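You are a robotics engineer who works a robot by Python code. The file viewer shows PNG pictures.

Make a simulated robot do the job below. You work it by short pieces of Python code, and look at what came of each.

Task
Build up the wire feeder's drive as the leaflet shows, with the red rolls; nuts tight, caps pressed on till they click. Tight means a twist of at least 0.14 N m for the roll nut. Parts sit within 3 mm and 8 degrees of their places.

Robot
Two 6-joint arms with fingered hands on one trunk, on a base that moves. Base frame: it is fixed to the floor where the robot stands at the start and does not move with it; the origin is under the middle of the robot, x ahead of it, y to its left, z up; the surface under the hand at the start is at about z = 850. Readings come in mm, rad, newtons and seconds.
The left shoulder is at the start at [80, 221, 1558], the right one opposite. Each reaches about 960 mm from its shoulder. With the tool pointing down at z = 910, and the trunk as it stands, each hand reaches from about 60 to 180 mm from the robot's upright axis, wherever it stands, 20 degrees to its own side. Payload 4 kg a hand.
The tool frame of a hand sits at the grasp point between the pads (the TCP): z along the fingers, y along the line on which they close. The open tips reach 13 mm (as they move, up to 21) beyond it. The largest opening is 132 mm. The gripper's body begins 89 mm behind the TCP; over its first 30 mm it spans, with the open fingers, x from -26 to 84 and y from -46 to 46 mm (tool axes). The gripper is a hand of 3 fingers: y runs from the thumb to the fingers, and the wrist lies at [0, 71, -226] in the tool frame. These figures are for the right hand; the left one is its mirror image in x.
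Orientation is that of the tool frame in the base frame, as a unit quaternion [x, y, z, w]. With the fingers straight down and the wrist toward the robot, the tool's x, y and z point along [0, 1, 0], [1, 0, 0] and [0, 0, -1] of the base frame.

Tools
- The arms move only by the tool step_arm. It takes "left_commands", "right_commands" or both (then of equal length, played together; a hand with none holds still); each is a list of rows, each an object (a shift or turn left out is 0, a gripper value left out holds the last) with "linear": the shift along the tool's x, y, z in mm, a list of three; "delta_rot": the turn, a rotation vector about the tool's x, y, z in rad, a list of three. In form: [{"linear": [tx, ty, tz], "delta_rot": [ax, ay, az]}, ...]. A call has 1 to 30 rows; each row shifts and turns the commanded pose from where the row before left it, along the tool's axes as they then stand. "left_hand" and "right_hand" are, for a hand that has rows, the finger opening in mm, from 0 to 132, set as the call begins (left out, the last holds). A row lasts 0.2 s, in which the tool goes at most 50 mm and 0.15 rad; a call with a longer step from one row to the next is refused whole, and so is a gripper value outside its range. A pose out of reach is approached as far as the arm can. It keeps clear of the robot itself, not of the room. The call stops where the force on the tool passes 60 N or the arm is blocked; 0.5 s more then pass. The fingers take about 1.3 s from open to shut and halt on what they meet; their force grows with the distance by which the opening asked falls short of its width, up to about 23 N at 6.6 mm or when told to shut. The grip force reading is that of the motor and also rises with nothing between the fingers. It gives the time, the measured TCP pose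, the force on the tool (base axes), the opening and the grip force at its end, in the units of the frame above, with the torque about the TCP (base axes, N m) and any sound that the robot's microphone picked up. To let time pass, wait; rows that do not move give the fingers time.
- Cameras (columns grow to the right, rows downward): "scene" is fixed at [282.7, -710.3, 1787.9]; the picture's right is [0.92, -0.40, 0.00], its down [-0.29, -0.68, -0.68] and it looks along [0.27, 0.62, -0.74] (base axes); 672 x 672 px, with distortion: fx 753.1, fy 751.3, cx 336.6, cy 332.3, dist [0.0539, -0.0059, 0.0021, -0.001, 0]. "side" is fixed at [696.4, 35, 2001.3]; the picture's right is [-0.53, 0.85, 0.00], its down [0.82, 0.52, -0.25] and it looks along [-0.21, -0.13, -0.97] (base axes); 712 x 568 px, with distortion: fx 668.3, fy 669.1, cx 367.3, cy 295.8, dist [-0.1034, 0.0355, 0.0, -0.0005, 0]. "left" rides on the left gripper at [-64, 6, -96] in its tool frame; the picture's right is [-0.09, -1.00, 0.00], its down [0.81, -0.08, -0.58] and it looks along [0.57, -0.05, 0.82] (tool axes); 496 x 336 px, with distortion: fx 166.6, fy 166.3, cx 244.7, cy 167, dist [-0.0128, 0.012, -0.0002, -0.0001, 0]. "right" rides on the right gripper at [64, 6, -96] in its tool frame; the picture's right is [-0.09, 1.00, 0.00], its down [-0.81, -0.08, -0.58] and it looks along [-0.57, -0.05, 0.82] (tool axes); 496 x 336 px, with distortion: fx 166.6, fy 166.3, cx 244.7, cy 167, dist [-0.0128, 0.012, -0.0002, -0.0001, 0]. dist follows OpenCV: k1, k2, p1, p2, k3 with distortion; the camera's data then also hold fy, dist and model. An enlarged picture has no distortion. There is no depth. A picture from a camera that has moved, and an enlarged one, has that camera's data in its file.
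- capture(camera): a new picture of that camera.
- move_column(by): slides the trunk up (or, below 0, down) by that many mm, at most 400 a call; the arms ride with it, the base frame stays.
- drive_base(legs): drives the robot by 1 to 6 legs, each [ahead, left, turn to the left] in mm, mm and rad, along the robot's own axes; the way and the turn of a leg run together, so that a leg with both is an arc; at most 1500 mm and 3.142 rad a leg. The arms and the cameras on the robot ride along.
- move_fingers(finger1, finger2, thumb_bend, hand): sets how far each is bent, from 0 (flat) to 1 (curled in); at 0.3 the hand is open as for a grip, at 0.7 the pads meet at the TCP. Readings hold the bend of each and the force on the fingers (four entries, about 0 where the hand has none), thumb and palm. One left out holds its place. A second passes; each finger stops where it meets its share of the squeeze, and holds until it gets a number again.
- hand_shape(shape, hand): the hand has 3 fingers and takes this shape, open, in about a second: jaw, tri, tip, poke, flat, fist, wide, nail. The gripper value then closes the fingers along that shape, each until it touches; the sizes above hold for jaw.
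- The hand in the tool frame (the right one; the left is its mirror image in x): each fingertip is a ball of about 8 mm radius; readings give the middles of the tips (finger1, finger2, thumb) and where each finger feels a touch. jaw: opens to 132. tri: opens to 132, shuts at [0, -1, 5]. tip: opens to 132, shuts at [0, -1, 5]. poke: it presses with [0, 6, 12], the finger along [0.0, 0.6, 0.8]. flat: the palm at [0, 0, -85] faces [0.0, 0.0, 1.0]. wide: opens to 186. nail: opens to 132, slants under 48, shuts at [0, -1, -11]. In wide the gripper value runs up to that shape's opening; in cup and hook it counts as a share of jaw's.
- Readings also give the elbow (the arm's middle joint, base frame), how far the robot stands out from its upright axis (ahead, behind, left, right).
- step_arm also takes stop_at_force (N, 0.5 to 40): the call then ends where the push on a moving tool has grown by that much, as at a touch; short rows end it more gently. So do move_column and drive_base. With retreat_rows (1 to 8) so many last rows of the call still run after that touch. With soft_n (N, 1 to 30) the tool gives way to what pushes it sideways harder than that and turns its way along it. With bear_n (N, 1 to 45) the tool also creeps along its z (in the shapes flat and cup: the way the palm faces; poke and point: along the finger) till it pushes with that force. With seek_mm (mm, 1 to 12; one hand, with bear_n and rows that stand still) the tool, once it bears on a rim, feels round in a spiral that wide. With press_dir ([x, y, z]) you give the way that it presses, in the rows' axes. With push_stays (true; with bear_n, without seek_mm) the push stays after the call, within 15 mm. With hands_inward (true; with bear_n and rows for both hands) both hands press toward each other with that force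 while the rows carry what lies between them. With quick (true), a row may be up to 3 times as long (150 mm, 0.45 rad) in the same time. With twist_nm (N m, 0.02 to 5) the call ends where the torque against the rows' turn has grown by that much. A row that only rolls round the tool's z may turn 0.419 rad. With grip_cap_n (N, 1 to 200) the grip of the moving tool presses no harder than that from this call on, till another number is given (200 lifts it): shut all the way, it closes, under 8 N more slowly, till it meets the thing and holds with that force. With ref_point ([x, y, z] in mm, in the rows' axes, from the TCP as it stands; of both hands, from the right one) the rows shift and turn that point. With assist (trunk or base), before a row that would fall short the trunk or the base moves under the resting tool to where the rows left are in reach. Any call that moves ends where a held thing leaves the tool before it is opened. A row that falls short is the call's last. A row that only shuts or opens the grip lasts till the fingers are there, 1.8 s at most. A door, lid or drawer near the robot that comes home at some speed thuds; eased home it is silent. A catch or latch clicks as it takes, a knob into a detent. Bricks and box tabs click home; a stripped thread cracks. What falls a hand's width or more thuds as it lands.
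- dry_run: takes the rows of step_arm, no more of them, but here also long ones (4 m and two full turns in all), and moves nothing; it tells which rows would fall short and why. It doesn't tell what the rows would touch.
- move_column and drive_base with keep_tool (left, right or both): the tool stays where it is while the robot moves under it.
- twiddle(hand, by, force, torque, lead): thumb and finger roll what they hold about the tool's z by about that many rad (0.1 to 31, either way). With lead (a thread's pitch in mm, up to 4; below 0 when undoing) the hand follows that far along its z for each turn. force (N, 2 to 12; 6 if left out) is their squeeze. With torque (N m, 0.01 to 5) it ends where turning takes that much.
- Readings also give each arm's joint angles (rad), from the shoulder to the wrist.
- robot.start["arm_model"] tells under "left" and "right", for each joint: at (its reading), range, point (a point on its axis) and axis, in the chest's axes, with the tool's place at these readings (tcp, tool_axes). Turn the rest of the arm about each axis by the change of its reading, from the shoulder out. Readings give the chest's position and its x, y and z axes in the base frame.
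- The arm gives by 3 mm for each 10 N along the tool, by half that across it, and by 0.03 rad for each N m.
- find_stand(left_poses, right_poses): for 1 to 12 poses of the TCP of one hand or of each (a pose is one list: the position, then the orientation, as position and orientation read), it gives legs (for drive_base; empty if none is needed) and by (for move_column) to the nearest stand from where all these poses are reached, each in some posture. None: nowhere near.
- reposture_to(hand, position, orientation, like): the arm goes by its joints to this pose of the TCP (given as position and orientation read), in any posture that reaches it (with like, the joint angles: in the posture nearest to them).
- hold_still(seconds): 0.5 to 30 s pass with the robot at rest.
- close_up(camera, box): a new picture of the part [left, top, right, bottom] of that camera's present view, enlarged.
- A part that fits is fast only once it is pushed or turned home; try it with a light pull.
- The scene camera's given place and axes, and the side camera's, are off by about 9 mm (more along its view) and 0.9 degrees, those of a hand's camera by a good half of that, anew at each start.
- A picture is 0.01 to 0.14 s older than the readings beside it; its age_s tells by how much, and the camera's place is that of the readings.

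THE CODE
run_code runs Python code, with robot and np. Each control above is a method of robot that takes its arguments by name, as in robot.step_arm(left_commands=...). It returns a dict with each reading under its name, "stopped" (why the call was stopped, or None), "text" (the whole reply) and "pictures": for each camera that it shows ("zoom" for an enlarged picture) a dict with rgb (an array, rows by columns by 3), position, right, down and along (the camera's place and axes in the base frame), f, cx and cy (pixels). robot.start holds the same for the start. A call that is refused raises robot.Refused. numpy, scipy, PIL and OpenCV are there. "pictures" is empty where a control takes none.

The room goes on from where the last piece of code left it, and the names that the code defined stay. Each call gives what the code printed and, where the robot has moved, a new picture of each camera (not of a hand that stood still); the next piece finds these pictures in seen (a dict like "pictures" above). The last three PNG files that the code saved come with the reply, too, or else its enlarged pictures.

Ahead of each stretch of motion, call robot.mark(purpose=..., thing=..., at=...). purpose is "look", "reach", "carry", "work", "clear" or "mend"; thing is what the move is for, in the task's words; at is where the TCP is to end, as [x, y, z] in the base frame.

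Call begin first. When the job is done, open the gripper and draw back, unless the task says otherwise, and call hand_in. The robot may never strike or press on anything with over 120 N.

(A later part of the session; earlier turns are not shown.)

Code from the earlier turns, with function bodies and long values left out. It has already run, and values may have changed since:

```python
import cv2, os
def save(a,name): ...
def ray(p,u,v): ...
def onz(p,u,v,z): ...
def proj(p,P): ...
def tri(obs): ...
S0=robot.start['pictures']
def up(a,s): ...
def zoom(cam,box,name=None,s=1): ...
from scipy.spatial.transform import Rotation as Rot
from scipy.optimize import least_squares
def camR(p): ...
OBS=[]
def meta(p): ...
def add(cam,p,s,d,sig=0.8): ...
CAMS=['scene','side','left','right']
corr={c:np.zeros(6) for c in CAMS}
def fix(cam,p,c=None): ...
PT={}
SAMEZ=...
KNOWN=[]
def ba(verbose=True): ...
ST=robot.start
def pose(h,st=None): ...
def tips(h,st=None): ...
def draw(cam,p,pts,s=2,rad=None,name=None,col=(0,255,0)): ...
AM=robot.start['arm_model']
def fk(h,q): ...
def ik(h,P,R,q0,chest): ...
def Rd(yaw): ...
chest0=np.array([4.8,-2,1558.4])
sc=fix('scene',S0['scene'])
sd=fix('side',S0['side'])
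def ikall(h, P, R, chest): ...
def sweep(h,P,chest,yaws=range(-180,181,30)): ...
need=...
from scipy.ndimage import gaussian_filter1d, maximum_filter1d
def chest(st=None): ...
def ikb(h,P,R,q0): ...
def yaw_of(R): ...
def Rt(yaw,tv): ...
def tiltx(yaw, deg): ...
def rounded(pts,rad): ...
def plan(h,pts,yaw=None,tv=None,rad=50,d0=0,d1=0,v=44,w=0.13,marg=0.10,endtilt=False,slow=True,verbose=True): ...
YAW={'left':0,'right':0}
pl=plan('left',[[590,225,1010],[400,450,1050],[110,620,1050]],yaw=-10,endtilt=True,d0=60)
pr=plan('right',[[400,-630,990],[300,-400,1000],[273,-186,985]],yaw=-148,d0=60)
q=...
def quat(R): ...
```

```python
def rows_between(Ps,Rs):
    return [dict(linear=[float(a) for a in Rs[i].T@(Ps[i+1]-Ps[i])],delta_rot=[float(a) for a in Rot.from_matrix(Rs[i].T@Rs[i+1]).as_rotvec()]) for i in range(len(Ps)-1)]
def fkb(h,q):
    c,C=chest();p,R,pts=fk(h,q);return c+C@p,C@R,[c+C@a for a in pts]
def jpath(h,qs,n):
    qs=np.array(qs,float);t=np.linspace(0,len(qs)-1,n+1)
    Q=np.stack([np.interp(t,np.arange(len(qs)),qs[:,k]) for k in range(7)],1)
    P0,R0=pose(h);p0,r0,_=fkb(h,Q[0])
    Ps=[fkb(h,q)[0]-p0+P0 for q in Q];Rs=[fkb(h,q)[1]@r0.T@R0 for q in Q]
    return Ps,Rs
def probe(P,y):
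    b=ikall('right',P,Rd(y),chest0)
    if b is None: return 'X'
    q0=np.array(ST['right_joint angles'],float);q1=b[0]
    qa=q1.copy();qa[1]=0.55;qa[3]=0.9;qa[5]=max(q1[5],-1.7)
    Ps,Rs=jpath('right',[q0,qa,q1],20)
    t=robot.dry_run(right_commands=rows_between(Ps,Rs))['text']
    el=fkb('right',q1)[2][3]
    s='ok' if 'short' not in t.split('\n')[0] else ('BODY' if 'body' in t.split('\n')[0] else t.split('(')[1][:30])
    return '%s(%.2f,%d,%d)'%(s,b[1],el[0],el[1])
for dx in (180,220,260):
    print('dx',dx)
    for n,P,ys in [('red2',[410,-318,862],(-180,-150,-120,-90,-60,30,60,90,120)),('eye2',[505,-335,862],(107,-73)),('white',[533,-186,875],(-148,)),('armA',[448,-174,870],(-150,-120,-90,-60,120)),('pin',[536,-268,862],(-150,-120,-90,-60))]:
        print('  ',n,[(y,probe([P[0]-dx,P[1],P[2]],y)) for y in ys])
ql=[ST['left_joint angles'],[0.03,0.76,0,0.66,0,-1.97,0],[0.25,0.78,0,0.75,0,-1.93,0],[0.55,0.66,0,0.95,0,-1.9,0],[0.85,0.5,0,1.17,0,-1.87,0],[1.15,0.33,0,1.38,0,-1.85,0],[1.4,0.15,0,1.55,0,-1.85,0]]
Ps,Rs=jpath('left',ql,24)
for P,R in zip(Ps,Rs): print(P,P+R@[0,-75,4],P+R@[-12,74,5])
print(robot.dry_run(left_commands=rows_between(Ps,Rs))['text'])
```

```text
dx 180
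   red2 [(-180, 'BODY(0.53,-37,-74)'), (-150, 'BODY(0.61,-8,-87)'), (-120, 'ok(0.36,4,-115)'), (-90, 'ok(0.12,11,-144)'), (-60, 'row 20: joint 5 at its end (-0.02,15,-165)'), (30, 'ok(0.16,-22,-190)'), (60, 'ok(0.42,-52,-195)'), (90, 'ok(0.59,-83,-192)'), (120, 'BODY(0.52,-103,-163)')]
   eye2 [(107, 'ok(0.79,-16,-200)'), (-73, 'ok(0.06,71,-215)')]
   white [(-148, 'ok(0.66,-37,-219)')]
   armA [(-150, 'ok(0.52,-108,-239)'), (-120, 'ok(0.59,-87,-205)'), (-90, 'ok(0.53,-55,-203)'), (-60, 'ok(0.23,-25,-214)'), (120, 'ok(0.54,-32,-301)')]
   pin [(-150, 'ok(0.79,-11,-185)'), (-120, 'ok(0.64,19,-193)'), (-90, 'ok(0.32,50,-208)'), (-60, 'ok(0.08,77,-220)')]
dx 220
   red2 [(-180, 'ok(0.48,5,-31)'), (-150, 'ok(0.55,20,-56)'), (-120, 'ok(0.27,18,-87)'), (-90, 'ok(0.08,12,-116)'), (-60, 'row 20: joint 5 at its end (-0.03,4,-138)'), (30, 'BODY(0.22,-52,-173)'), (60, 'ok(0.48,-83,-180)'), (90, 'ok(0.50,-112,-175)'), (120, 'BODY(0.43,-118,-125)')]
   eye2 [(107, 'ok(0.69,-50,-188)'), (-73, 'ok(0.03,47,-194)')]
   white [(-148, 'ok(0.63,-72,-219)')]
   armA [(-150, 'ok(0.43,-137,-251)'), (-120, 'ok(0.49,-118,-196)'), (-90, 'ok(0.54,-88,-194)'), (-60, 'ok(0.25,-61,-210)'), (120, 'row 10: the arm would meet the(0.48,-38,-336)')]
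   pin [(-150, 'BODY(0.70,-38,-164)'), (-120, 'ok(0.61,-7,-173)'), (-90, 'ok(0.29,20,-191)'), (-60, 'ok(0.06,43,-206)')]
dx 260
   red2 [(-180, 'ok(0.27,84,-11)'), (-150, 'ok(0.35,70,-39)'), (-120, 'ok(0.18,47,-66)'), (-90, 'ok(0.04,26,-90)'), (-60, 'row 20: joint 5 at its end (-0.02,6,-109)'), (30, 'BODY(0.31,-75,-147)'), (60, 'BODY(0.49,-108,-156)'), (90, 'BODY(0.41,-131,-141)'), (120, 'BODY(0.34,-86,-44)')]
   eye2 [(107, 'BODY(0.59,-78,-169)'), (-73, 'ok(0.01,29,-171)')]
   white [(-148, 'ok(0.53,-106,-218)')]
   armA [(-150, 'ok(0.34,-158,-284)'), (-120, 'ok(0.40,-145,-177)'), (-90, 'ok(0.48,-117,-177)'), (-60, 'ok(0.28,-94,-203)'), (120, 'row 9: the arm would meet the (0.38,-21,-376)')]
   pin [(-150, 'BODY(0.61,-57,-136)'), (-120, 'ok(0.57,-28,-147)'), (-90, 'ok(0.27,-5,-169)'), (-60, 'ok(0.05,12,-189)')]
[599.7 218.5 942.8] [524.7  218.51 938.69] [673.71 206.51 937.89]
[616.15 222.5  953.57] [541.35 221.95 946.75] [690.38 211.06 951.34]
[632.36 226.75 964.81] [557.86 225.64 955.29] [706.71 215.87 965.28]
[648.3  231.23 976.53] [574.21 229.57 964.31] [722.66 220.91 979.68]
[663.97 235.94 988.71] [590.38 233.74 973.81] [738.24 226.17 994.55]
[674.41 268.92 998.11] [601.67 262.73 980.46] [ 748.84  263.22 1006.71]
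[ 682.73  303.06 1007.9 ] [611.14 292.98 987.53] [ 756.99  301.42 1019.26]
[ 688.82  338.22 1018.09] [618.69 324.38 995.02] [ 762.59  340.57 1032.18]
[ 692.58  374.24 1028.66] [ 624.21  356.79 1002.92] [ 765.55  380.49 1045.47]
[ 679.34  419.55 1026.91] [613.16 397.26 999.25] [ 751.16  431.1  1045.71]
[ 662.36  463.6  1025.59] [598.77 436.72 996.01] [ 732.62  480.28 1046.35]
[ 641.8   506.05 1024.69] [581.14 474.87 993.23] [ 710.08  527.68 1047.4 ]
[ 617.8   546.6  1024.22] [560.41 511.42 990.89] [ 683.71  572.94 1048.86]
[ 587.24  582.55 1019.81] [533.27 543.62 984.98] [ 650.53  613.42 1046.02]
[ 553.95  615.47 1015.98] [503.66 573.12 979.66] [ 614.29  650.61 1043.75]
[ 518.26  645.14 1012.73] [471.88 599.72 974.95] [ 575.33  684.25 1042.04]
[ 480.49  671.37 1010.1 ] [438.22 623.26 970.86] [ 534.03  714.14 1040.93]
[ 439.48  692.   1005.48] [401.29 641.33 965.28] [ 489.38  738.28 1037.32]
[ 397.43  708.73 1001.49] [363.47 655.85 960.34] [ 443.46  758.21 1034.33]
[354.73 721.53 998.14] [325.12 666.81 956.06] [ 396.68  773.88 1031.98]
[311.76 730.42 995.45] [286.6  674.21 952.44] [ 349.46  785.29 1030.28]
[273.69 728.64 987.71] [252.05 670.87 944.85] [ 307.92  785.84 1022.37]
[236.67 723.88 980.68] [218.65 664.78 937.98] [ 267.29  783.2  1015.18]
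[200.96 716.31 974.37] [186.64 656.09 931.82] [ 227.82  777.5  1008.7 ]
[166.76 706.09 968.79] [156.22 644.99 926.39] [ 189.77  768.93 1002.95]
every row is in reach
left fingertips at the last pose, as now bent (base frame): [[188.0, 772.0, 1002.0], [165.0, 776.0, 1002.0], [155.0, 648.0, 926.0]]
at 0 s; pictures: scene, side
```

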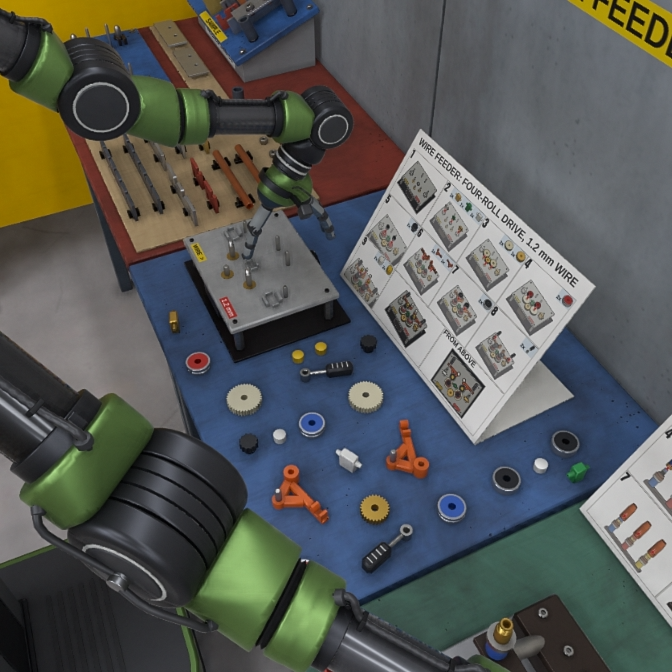

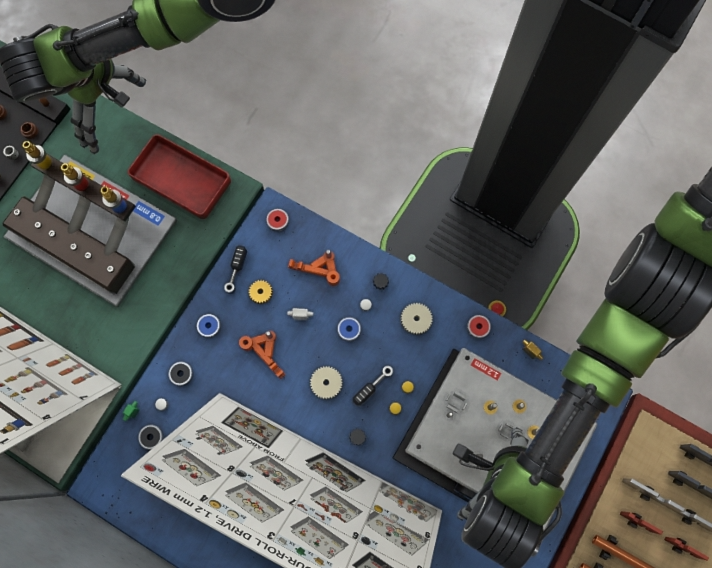

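```python
pr=plan('right',[[405,-630,995],[400,-330,1005],[313,-186,975]],yaw=-148,tv=tiltx(-148,12),d0=50,rad=90,w=0.14)
n=len(pr['rows'])
ql=[ST['left_joint angles'],[0.05,0.76,0,0.67,0,-1.97,0],[0.30,0.78,0,0.78,0,-1.93,0],[0.58,0.69,0,1.0,0,-1.9,0],[0.86,0.57,0,1.22,0,-1.9,0],[1.14,0.43,0,1.45,0,-1.9,0],[1.38,0.28,0,1.66,0,-1.9,0]]
Ps,Rs=jpath('left',ql,n);lrows=rows_between(Ps,Rs)
print(n,max(np.linalg.norm(r['linear']) for r in lrows),max(np.linalg.norm(r['delta_rot']) for r in lrows))
for P,R in list(zip(Ps,Rs))[::2]: print(P,P+R@[0,-75,4],P+R@[-12,74,5])
for P,R in list(zip(pr['Ps'],pr['Rs']))[::2]: print('R',P,P+R@[0,-75,4],P+R@[12,74,5],P+R@[84,6,-96])
print(robot.dry_run(left_commands=lrows,right_commands=pr['rows'])['text'])
```

```text
plan right: 24 rows, L 517, tilt max 31 deg, worst margin (np.float64(0.1), 5, 7), ik err 0.0, q end [-0.25 -0.63  0.    2.2   0.06 -0.85  2.73]
24 46.354995104584845 0.08061860565713762
[599.7 218.5 942.8] [524.7  218.51 938.69] [673.71 206.51 937.89]
[633.92 232.28 966.19] [559.49 230.43 956.29] [708.37 222.15 967.02]
[666.71 247.73 991.69] [593.33 244.06 976.05] [741.1  239.44 998.26]
[ 685.37  325.07 1014.32] [614.6  312.56 992.5 ] [ 759.4   325.98 1027.14]
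[ 692.15  407.04 1038.95] [ 625.51  386.43 1011.11] [ 764.2   416.77 1057.93]
[ 668.72  494.41 1049.61] [ 607.82  465.74 1016.28] [ 737.12  513.36 1074.25]
[ 630.84  577.65 1062.36] [ 576.94  542.35 1023.77] [ 694.09  604.76 1092.52]
[ 571.3   647.08 1066.43] [ 524.37  605.92 1024.66] [ 628.96  681.7  1099.93]
[ 501.96  705.55 1072.02] [ 462.64  659.88 1027.18] [ 553.08  746.54 1108.8 ]
[ 422.82  748.26 1074.92] [ 391.37  699.31 1027.42] [ 466.78  794.54 1114.56]
[ 339.3   776.93 1079.7 ] [ 315.92  726.06 1029.62] [ 375.61  827.21 1122.11]
[ 264.34  784.1  1079.09] [ 247.68  732.25 1027.37] [ 293.97  837.13 1123.32]
[ 191.18  780.34 1080.52] [ 181.15  728.42 1027.18] [ 214.    835.21 1126.51]
R [ 417.5 -654.3  940.9] [ 342.49 -654.31  937.01] [ 491.49 -642.31  935.78] [ 423.64 -570.16 1036.77]
R [ 411.19 -642.    968.2 ] [ 337.9  -644.18  951.95] [ 485.21 -630.04  973.06] [ 402.77 -539.36 1043.71]
R [ 405.82 -605.35  990.39] [ 336.62 -600.99  961.52] [ 478.94 -601.57 1007.25] [ 399.1  -493.82 1052.23]
R [ 403.96 -561.17  996.83] [ 343.07 -542.03  957.24] [ 472.34 -573.04 1025.61] [ 409.74 -451.53 1062.04]
R [ 403.08 -514.75  998.84] [ 354.07 -479.94  953.81] [ 462.46 -543.17 1035.06] [ 420.25 -414.55 1076.13]
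R [ 402.31 -468.46 1000.38] [ 367.7  -419.27  955.4 ] [ 449.45 -512.59 1038.79] [ 427.43 -383.56 1092.41]
R [ 401.54 -422.51 1001.92] [ 381.89 -361.1   963.4 ] [ 435.07 -480.66 1035.67] [ 433.15 -359.27 1108.27]
R [ 398.27 -377.75 1002.37] [ 392.94 -307.98  975.07] [ 418.01 -446.46 1025.5 ] [ 438.55 -341.4  1117.97]
R [ 389.96 -336.5  1000.61] [ 398.28 -263.68  984.19] [ 395.69 -410.57 1011.82] [ 443.4  -327.97 1116.28]
R [ 376.08 -296.31  996.51] [ 399.42 -225.8   985.38] [ 365.55 -370.58 1000.74] [ 440.81 -312.38 1105.41]
R [ 353.59 -253.19  989.  ] [ 394.8  -191.11  979.54] [ 323.76 -322.1   991.4 ] [ 411.48 -288.57 1097.19]
R [ 328.53 -211.7   980.35] [ 385.1  -162.71  973.97] [ 281.48 -270.28  980.17] [ 369.14 -261.24 1090.83]
R [ 313. -186.  975.] [ 377.04 -146.96  971.09] [ 257.02 -236.05  972.6 ] [ 340.88 -241.93 1086.37]
every row is in reach
left fingertips at the last pose, as now bent (base frame): [[212.0, 838.0, 1126.0], [189.0, 842.0, 1126.0], [180.0, 731.0, 1027.0]]
right fingertips at the last pose, as now bent (base frame): [[254.0, -235.0, 975.0], [242.0, -215.0, 970.0], [374.0, -145.0, 974.0]]
at 0 s; pictures: scene, side
```

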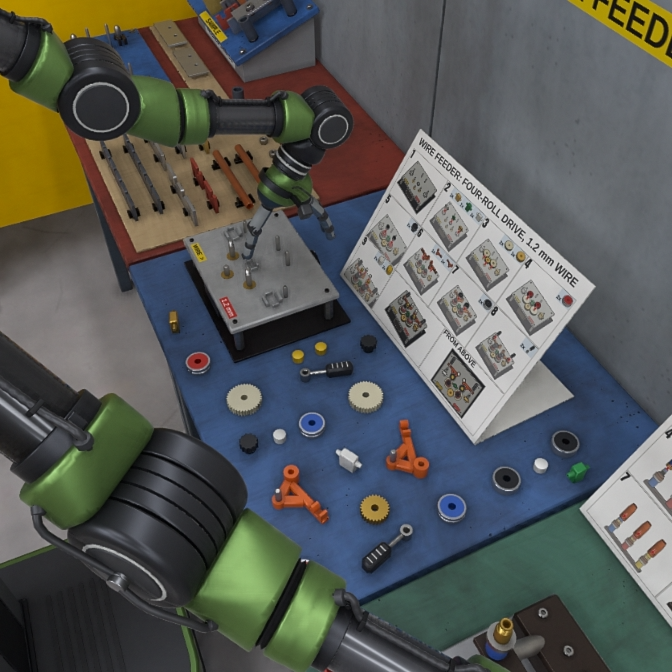

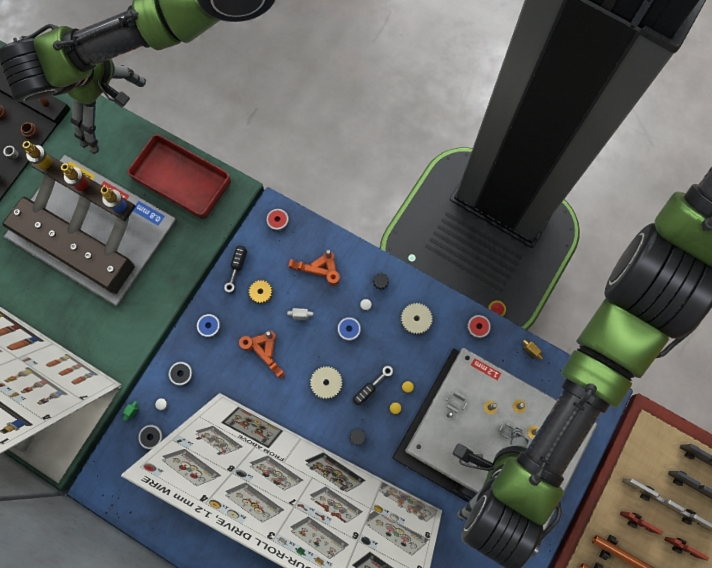

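```python
def zoomat(cam,P,half=None):
    base=robot.capture(camera=cam)['pictures'][cam] if cam in('left','right') else S0[cam]
    u,v=proj(fix(cam,base),P);Hh,Ww=base['rgb'].shape[:2]
    hw=half or Ww/12;hh=hw*Hh/Ww
    u=np.clip(u,hw,Ww-hw);v=np.clip(v,hh,Hh-hh)
    return zoom(cam,[round(u-hw),round(v-hh),round(u+hw),round(v+hh)])
ARCH={}
for n in ['white','brass','green','aA_piv','aB_piv','aA_pin','aB_pin','eye1','eye2','nut1','nut2','pin','g1','g2','red1','red2','blk1','blk2','yc1','wc1','wc2','tpR','tpL','shP','pvR']:
    for cam in ('scene','side'): ARCH[cam,n]=zoomat(cam,PT[n])
TIPLOG=[]
def show(r,h='right'):
    global ST
    ST=r
    P,R=pose(h);y,tv=yaw_of(R);y+=360*round((YAW[h]-y)/360);YAW[h]=y
    print('t',r['clock'],'stopped:',r['stopped'],'| P',P,'yaw %.1f'%y,'tilt',np.degrees(tv),'| F',r[h+'_force'],'T',r[h+'_ft_torque'],'| open',r[h+'_opening'],'grip',r[h+'_grip_force'])
    print('   tips',r[h+'_fingertips'],'ff',r[h+'_finger forces'],'q',r[h+'_joint angles'])
    std=('clock','left_','right_','trunk','robot x','stands','chest')
    ex=[l for l in r['text'].split('\n') if not l.startswith(std) or 'touch' in l.split(':')[0]]
    if ex: print('   >>',' | '.join(ex))
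    TIPLOG.append((r[h+'_shape'],r[h+'_opening'],r[h+'_fingertips']))
    return r
robot.mark(purpose='reach',thing='white wire guide',at=[533,-186,975])
r=robot.step_arm(left_commands=lrows,right_commands=pr['rows'],right_hand=32)
YAW['right']=-148;YAW['left']=70
show(r);show(r,'left');print(r['chest position'],r['robot x, y, heading'])
```

```text
t 6.2 stopped: None | P [ 308.  -183.   978.7] yaw -147.9 tilt [-10.08  -6.37  -0.  ] | F [0.1, 0.1, -0.2] T [-0.01, -0.01, -0.01] | open 31.8 grip 0.0
   tips [[12.4, 23.1, 5.1], [-12.7, 23.1, 4.9], [-0.3, -24.9, 3.9]] ff [0.0, 0.0, 0.1, 0.0, 0.0, 0.0] q [-0.255, -0.642, 0.0, 2.218, 0.058, -0.852, 2.738]
   >> left joints allow a turn about the tool's z of: [2.967, -2.967] | right joints allow a turn about the tool's z of: [0.0, -1.571]
t 6.2 stopped: None | P [ 189.3  782.1 1080.3] yaw 79.1 tilt [41.37 -8.08  0.  ] | F [0.0, 0.2, 0.4] T [-0.01, -0.03, -0.02] | open 132.1 grip 0.1
   tips [[-12.0, 74.0, 4.8], [12.2, 74.4, 4.9], [0.1, -74.7, 3.7]] ff [0.1, 0.0, 0.0, 0.1, 0.0, 0.1] q [1.381, 0.278, 0.0, 1.662, 0.002, -1.899, 0.0]
   >> left joints allow a turn about the tool's z of: [2.967, -2.967] | right joints allow a turn about the tool's z of: [0.0, -1.571]
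[1.6, 1.6, 1558.6] [2.3, 0.8, 0.003]
at 6 s; pictures: scene, right, left, side, 212_zoom.png, 213_zoom.png, 214_zoom.png
```

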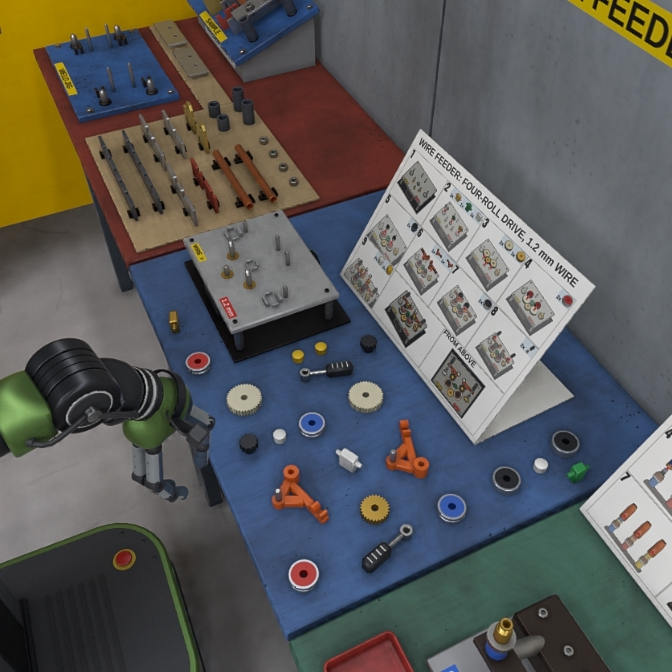

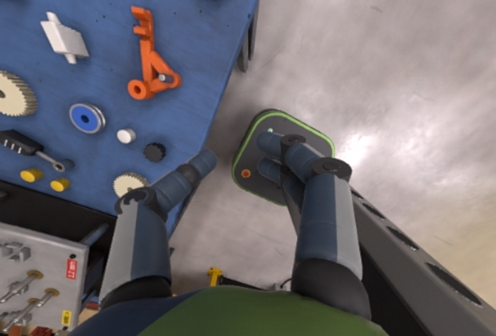

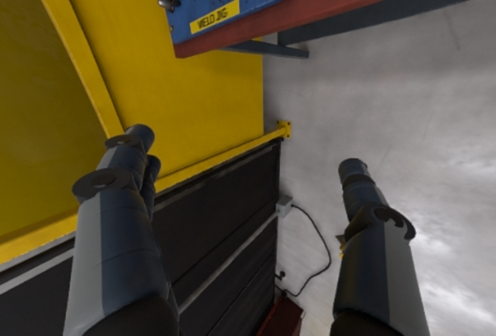

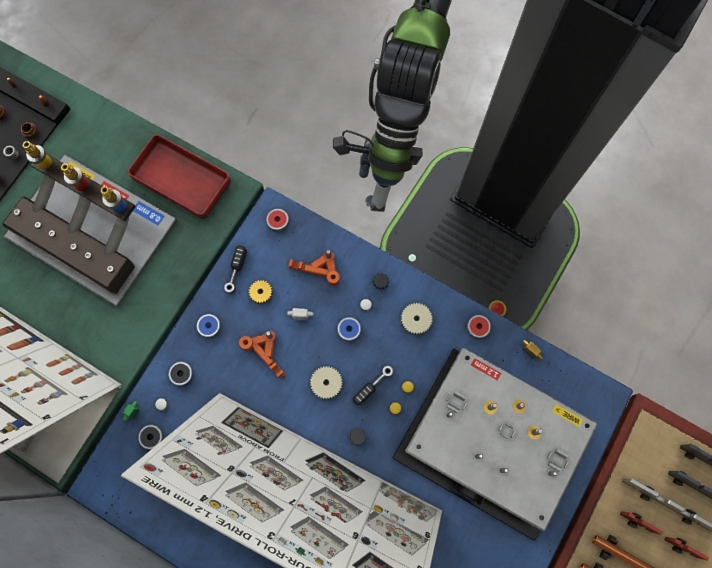

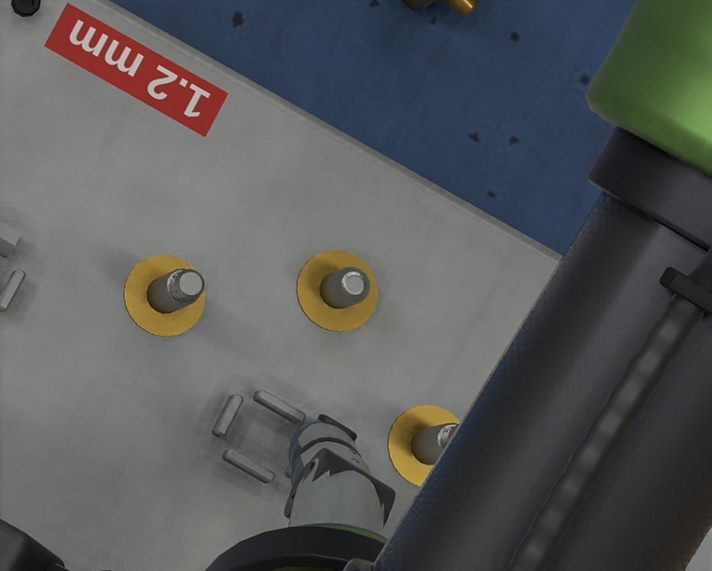

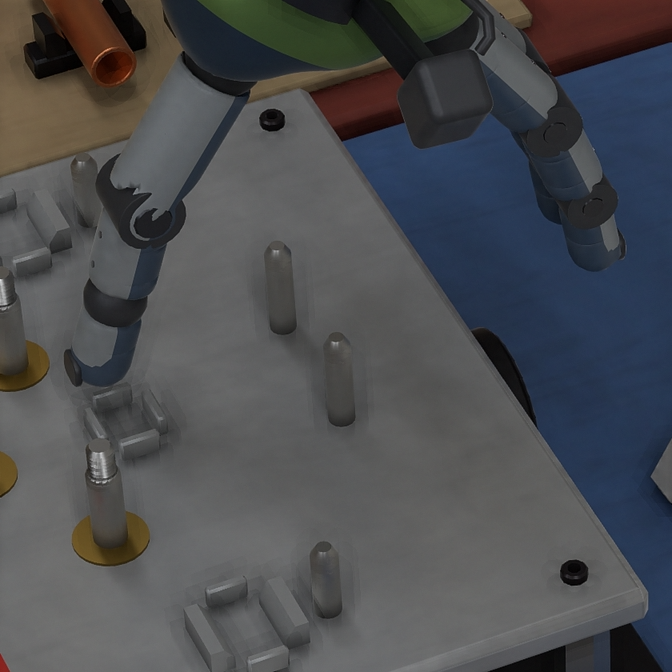

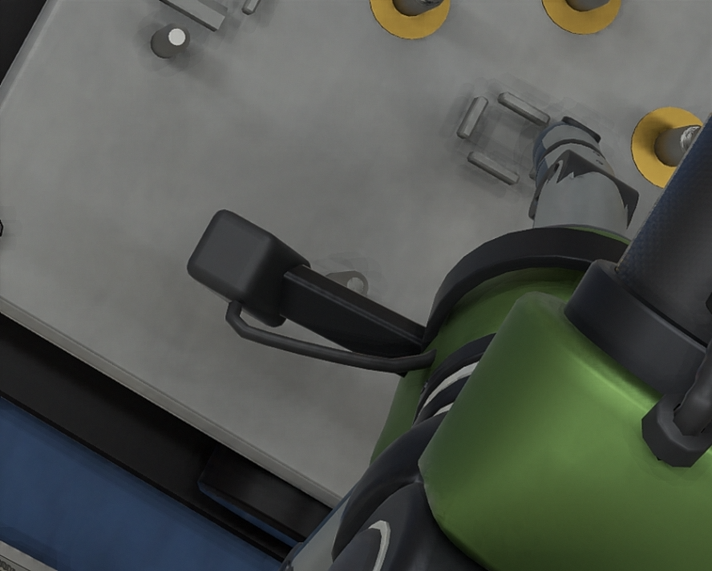

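```python
from scipy.ndimage import map_coordinates
def ortho(cam,p,P,half,res=10,ang=0):
    # top view of the plane z=P[2]; picture up = base azimuth ang, picture right = ang-90
    q=fix(cam,p);n=int(2*half*res)+1;g=(np.arange(n)-(n-1)/2)/res
    a=np.radians(ang);eu=np.array([np.sin(a),-np.cos(a),0]);ev=np.array([np.cos(a),np.sin(a),0])
    X=np.array(P)[None,None]+g[None,:,None]*eu-g[:,None,None]*ev
    uv=proj(q,X)-0.5
    return cv2.remap(p['rgb'],uv[...,0].astype(np.float32),uv[...,1].astype(np.float32),cv2.INTER_CUBIC)
def fitc(img,r0,search,res=10,dr=0.8,arc=None):
    im=cv2.GaussianBlur(img.astype(np.float32),(0,0),1.2);n=img.shape[0];c0=(n-1)/2
    gx=cv2.Sobel(im,cv2.CV_32F,1,0)/8;gy=cv2.Sobel(im,cv2.CV_32F,0,1)/8
    th=np.linspace(0,2*np.pi,72,endpoint=False) if arc is None else np.radians(np.linspace(arc[0],arc[1],72))
    cs,sn=np.cos(th),np.sin(th);best=(-1,)
    st=np.arange(-search*res,search*res+1,2.);DX,DY=np.meshgrid(st,st)
    for r in np.arange((r0-dr)*res,(r0+dr)*res+.1,2):
        xi=np.clip(np.round(c0+DX[...,None]+r*cs).astype(int),0,n-1);yi=np.clip(np.round(c0+DY[...,None]+r*sn).astype(int),0,n-1)
        g=np.linalg.norm(gx[yi,xi]*cs[:,None]+gy[yi,xi]*sn[:,None],axis=-1)
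        s=np.sqrt(g).mean(-1);k=np.unravel_index(s.argmax(),s.shape)
        if s[k]>best[0]: best=(s[k],c0+DX[k],c0+DY[k],r)
    _,cx,cy,r=best
    for it in range(2):
        d=np.arange(-5,5.01,0.25);X=cx+(r+d[None])*cs[:,None];Y=cy+(r+d[None])*sn[:,None]
        g=np.sqrt(sum((map_coordinates(gx[...,k],[Y,X],order=1)*cs[:,None]+map_coordinates(gy[...,k],[Y,X],order=1)*sn[:,None])**2 for k in range(3)))
        k=g.argmax(1);ok=(k>0)&(k<len(d)-1)&(g.max(1)>0.3*np.median(g.max(1)))
        ex=X[np.arange(72),k][ok];ey=Y[np.arange(72),k][ok]
        if ok.sum()<10: break
        s=least_squares(lambda x:np.hypot(ex-x[0],ey-x[1])-x[2],[cx,cy,r],loss='cauchy',f_scale=0.7);cx,cy,r=s.x
    return (cx-c0)/res,(cy-c0)/res,r/res
RAD=dict(red1=17,red2=17,blue1=17,blue2=17,blk1=16.5,blk2=16.5,g1=4.8,g2=4.8,pin=4.8,eye1=8,eye2=8,aA_piv=4.5,aB_piv=4.5,wL=10.8,wR=10.8,wP=10.8,shL=3.1,shR=3.1,shP=2.7,pvL=2.3,pvR=2.3,tpL=2.3,tpR=2.3,aA_pin=2.3,aB_pin=2.3,sFR=3.7,sFL=3.7,sBR=3.7,sBL=3.7)
def measure(cam,names,search=3,pics=None,name='m.png',P_=None,zoomhalf=None,dr=0.8):
    out={};tiles=[]
    for n in names:
        P=(P_ or PT)[n];p=pics[n] if pics else zoomat(cam,P,zoomhalf)
        half=RAD[n]+search+3;img=ortho(cam,p,P,half)
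        dx,dy,r=fitc(img,RAD[n],search,dr=dr)
        Q=np.array(P)+[-dy,-dx,0];u,v=proj(fix(cam,p),Q)
        out[n]=(p,u,v,Q,r)
        s=240/img.shape[0];t=cv2.resize(img,(240,240),interpolation=cv2.INTER_CUBIC)
        cv2.circle(t,(int((120+dx*10*s-.5)*16),int((120+dy*10*s-.5)*16)),int(r*10*s*16),(0,255,0),1,cv2.LINE_AA,4)
        cv2.putText(t,'%s r%.2f'%(n,r),(3,14),0,0.5,(255,255,0),1);cv2.putText(t,'%.1f %.1f'%(-dy,-dx),(3,232),0,0.5,(255,255,0),1);tiles.append(t)
    while len(tiles)%6: tiles.append(np.zeros_like(tiles[0]))
    if name: save(np.vstack([np.hstack(tiles[i:i+6]) for i in range(0,len(tiles),6)]),name)
    return out
def commit(cam,out,skip=(),sig=0.5):
    for n,(p,u,v,Q,r) in out.items():
        if n in skip: continue
        if cam in('scene','side'):
            OBS[:]=[o for o in OBS if not(o[0]==cam and o[2]==n)]
        OBS.append((cam,meta(p),n,u,v,sig))
mS=measure('scene',list(RAD),1.6,name='a.png')
mD=measure('side',list(RAD),1.6,name='b.png')
mR=measure('right',['blue1','aA_piv','aA_pin','eye1','wR','wP','wL','sFR','shP','shR'],8,name='c.png')
```

```text
at 6 s; pictures: a.png, b.png, c.png
```

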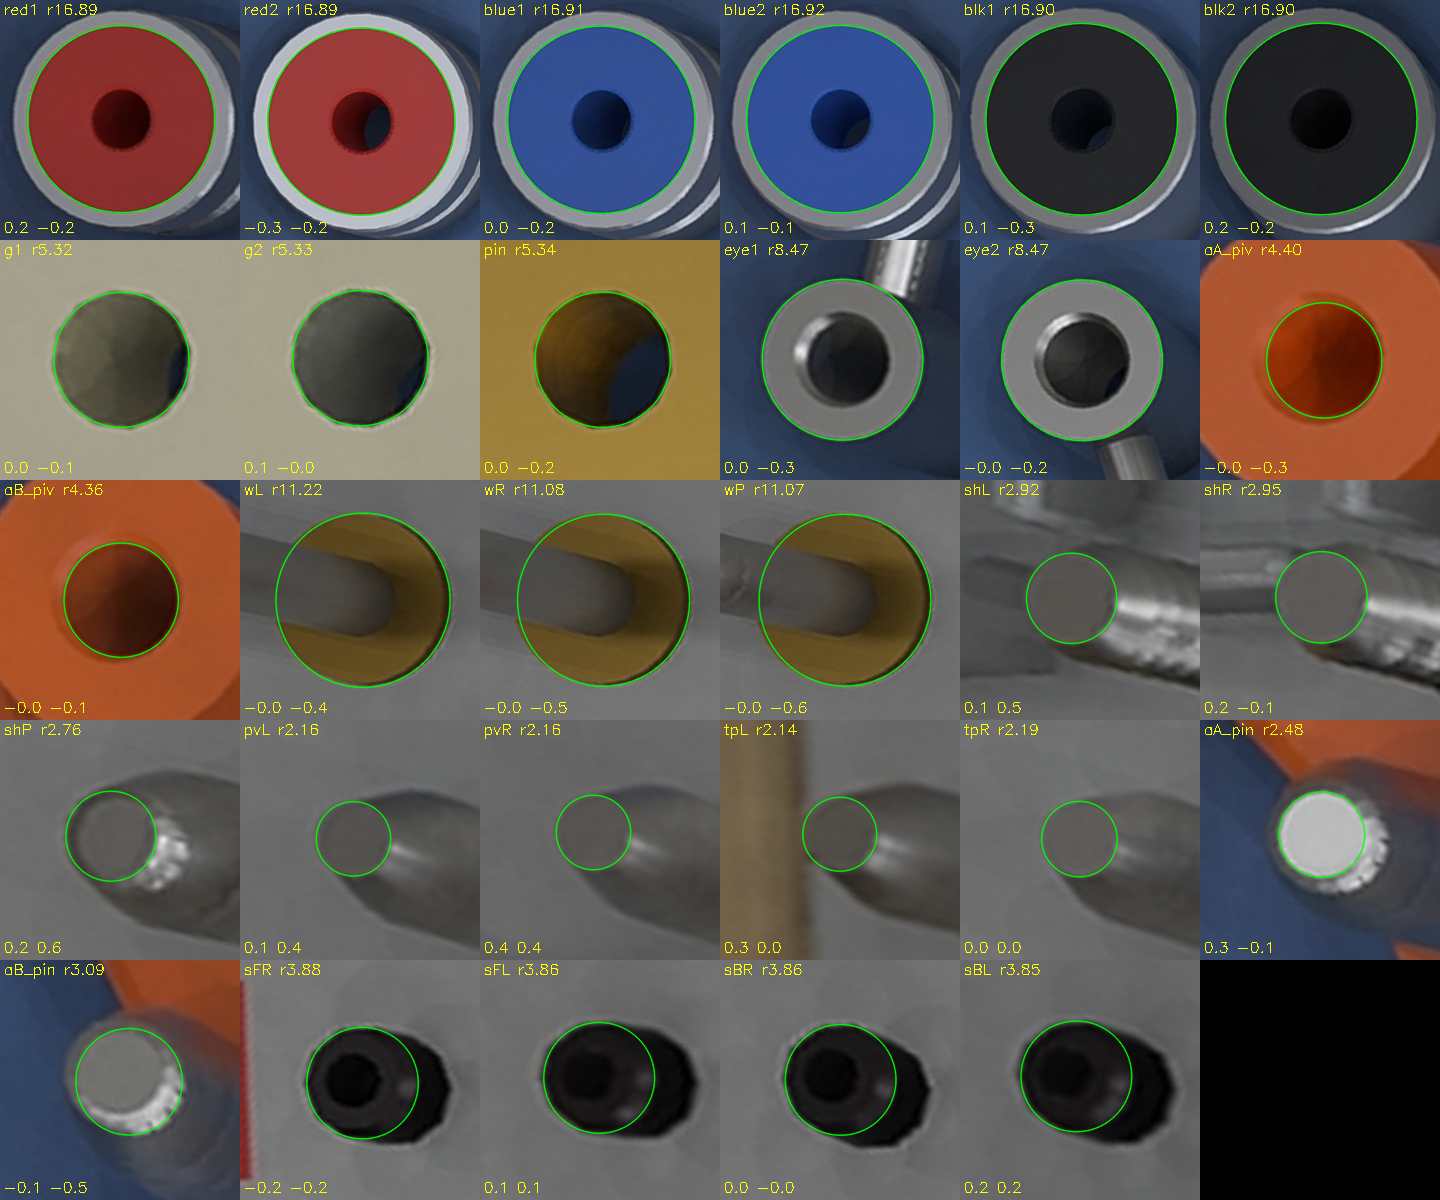

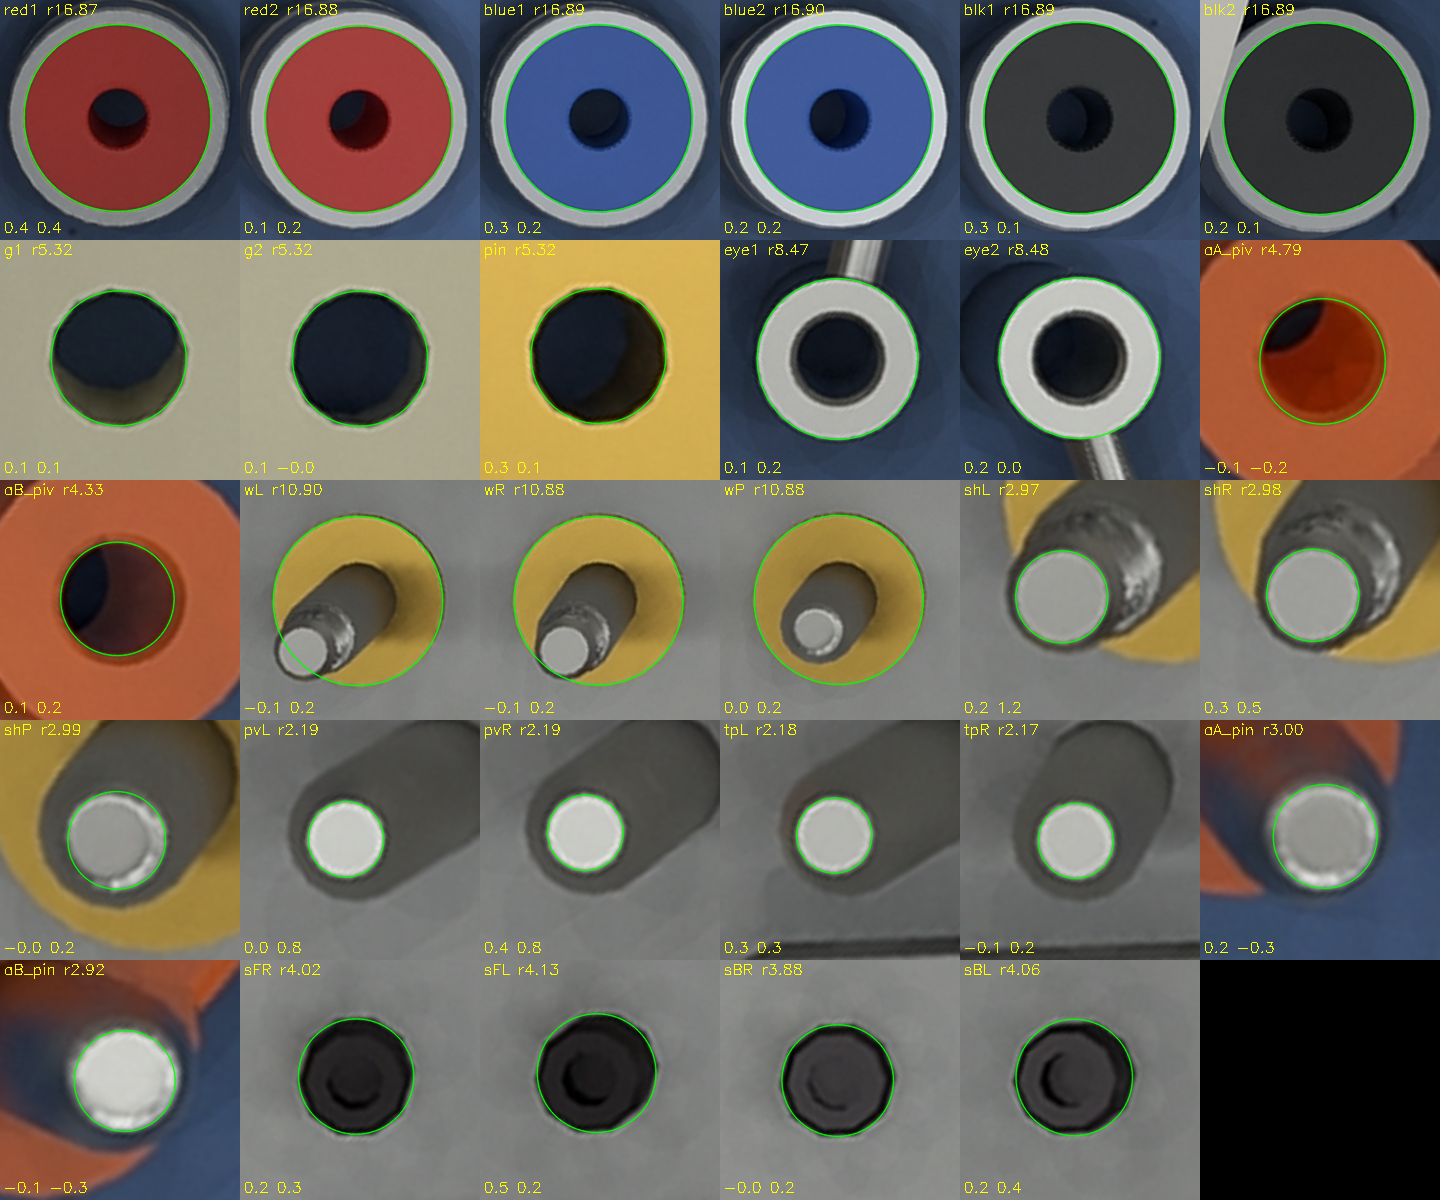

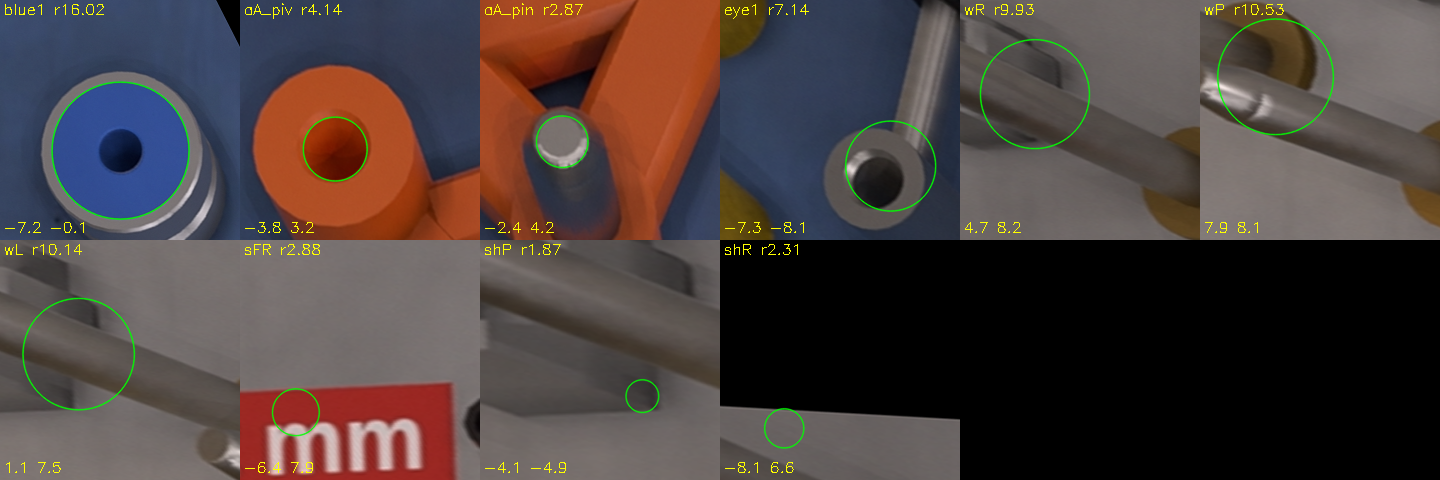

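```python
from scipy.sparse import lil_matrix
VIEW={}
def vkey(cam,p): return (cam,)+tuple(np.round(p['position'],1))
def fix(cam,p,c=None,view=True):
    c=corr[cam] if c is None else c
    R=camR(p); q=dict(p);pos=np.array(p['position'],float)
    k=vkey(cam,p)
    if view and k in VIEW: c=c+VIEW[k]
    q['position']=pos+R@c[:3]
    R2=R@Rot.from_rotvec(c[3:]/1000).as_matrix()
    q['right'],q['down'],q['along']=R2.T
    return q
SAMEXY=[('wL','shL'),('wR','shR')]
def ba(verbose=True):
    names=sorted({o[2] for o in OBS})
    views=sorted({vkey(o[0],o[1]) for o in OBS if o[0] in('left','right')})
    x0=[corr[c] for c in CAMS]+[VIEW.get(v,np.zeros(6)) for v in views]+[np.zeros(6)]
    nv=len(views);b=24+6*(nv+1)
    for n in names:
        if n not in PT:
            ob=[(fix(o[0],o[1]),o[3],o[4]) for o in OBS if o[2]==n]
            cams={tuple(np.round(o[0]['position'])) for o in ob}
            PT[n]=tri(ob)[0] if len(cams)>1 else onz(*ob[0],850)
        x0.append(PT[n])
    x0=np.concatenate(x0); ix={n:b+3*i for i,n in enumerate(names)}
    Rs=np.array([camR(o[1]) for o in OBS]); Ps=np.array([o[1]['position'] for o in OBS],float)
    ci=np.array([CAMS.index(o[0]) for o in OBS]); pi=np.array([ix[o[2]] for o in OBS])
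    vi=np.array([views.index(vkey(o[0],o[1])) if o[0] in('left','right') else nv for o in OBS])
    f=np.array([o[1]['f'] for o in OBS]); cc=np.array([[o[1]['cx'],o[1]['cy']] for o in OBS]); uv=np.array([[o[3],o[4]] for o in OBS]); sg=np.array([o[5] for o in OBS])
    def rp(x):
        C=x[:24].reshape(4,6)[ci]+x[24:b].reshape(-1,6)[vi]; dR=Rot.from_rotvec(C[:,3:]/1000).as_matrix()
        P=np.stack([x[pi],x[pi+1],x[pi+2]],1)
        d=np.einsum('nji,nj->ni',Rs,P-Ps)-C[:,:3]
        d=np.einsum('nji,nj->ni',dR,d)
        return cc+f[:,None]*d[:,:2]/d[:,2:]-uv
    def res(x):
        e=rp(x)/sg[:,None];m=np.linalg.norm(e,axis=1,keepdims=True)+1e-9
        out=[(e*np.sqrt(2*4*(np.sqrt(1+m*m/4)-1))/m).ravel()]
        out.append(x[:24]/np.array([5,5,12,10,10,10]*2+[3,3,5,6,6,6]*2))
        out.append(x[24:b]/np.array([.3,.3,.3,1.2,1.2,1.2]*nv+[1e-3]*6))
        for g in SAMEZ:
            zs=np.array([x[ix[n]+2] for n in g if n in ix])
            if len(zs)>1: out.append((zs-zs.mean())/0.15)
        for a,c in SAMEXY: out.append((x[ix[a]:ix[a]+2]-x[ix[c]:ix[c]+2])/0.2)
        for n,P,s in KNOWN:
            if n in ix: out.append((x[ix[n]:ix[n]+3]-P)/np.array(s))
        out.append((x[b:]-x0[b:])/1000)
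        return np.concatenate(out)
    s=least_squares(res,x0,method='lm')
    x=s.x
    for i,c in enumerate(CAMS): corr[c]=x[6*i:6*i+6]
    for i,v in enumerate(views): VIEW[v]=x[24+6*i:30+6*i]
    for n in names: PT[n]=x[ix[n]:ix[n]+3].copy()
    e=rp(x)
    if verbose:
        print('rms',np.sqrt((e**2).mean()))
        for c in CAMS: print(c,corr[c])
        for v in views[-4:]: print('  view',v[1:],VIEW[v])
        for o,ee in zip(OBS,e):
            if np.linalg.norm(ee)>2.5*o[5]: print('  big',o[0],o[2],ee)
        cov=np.linalg.inv(s.jac.T@s.jac);print('sd right cam',np.sqrt(np.diag(cov)[18:24]),'sd shR',np.sqrt(np.diag(cov)[ix['shR']:ix['shR']+3]))
    return e
commit('scene',mS,skip=['aB_pin','sFR','sFL','sBR','sBL','wL','wR','wP','shP','aA_piv','aB_piv'],sig=0.4)
commit('side',mD,skip=['aB_pin','aA_pin','sFR','sFL','sBR','sBL','shP','aA_piv'],sig=0.4)
# hand-read points count less
OBS[:]=[o if o[5]!=0.8 else o[:5]+(1.0,) for o in OBS]
commit('right',{k:mR[k] for k in ['blue1','aA_piv','aA_pin']},sig=1.5)
ba()
mR=measure('right',['blue1','aA_piv','aA_pin','eye1','wR','wP','wL','sFR','shP','shR'],6,name='c.png')
z1=zoom('scene',[110,420,222,532]); draw('scene',z1,tips('right'),2,8,'a.png')
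z3=zoom('right',[165,110,331,222]); draw('right',z3,tips('right'),3,8,'b.png')
```

```text
rms 0.3583415639443994
scene [  5.5    0.15 -25.77  -7.44  -1.58   1.54]
side [-1.97  3.76 11.7   2.63 13.84 -3.5 ]
left [-3.63 -2.05 -0.85 -6.88  3.5  -8.59]
right [  3.87  -0.27 -10.07  -0.38  -3.89   0.58]
  view (np.float64(606.8), np.float64(155.4), np.float64(1039.4)) [-0.04 -0.02 -0.   -0.28  0.14 -0.34]
  view (np.float64(325.1), np.float64(-223.7), np.float64(1086.1)) [ 0.04 -0.   -0.04 -0.02 -0.16  0.02]
sd right cam [1.17 1.64 2.03 5.48 4.6  4.37] sd shR [0.6  0.93 1.07]
at 6 s; pictures: c.png, a.png, b.png
```

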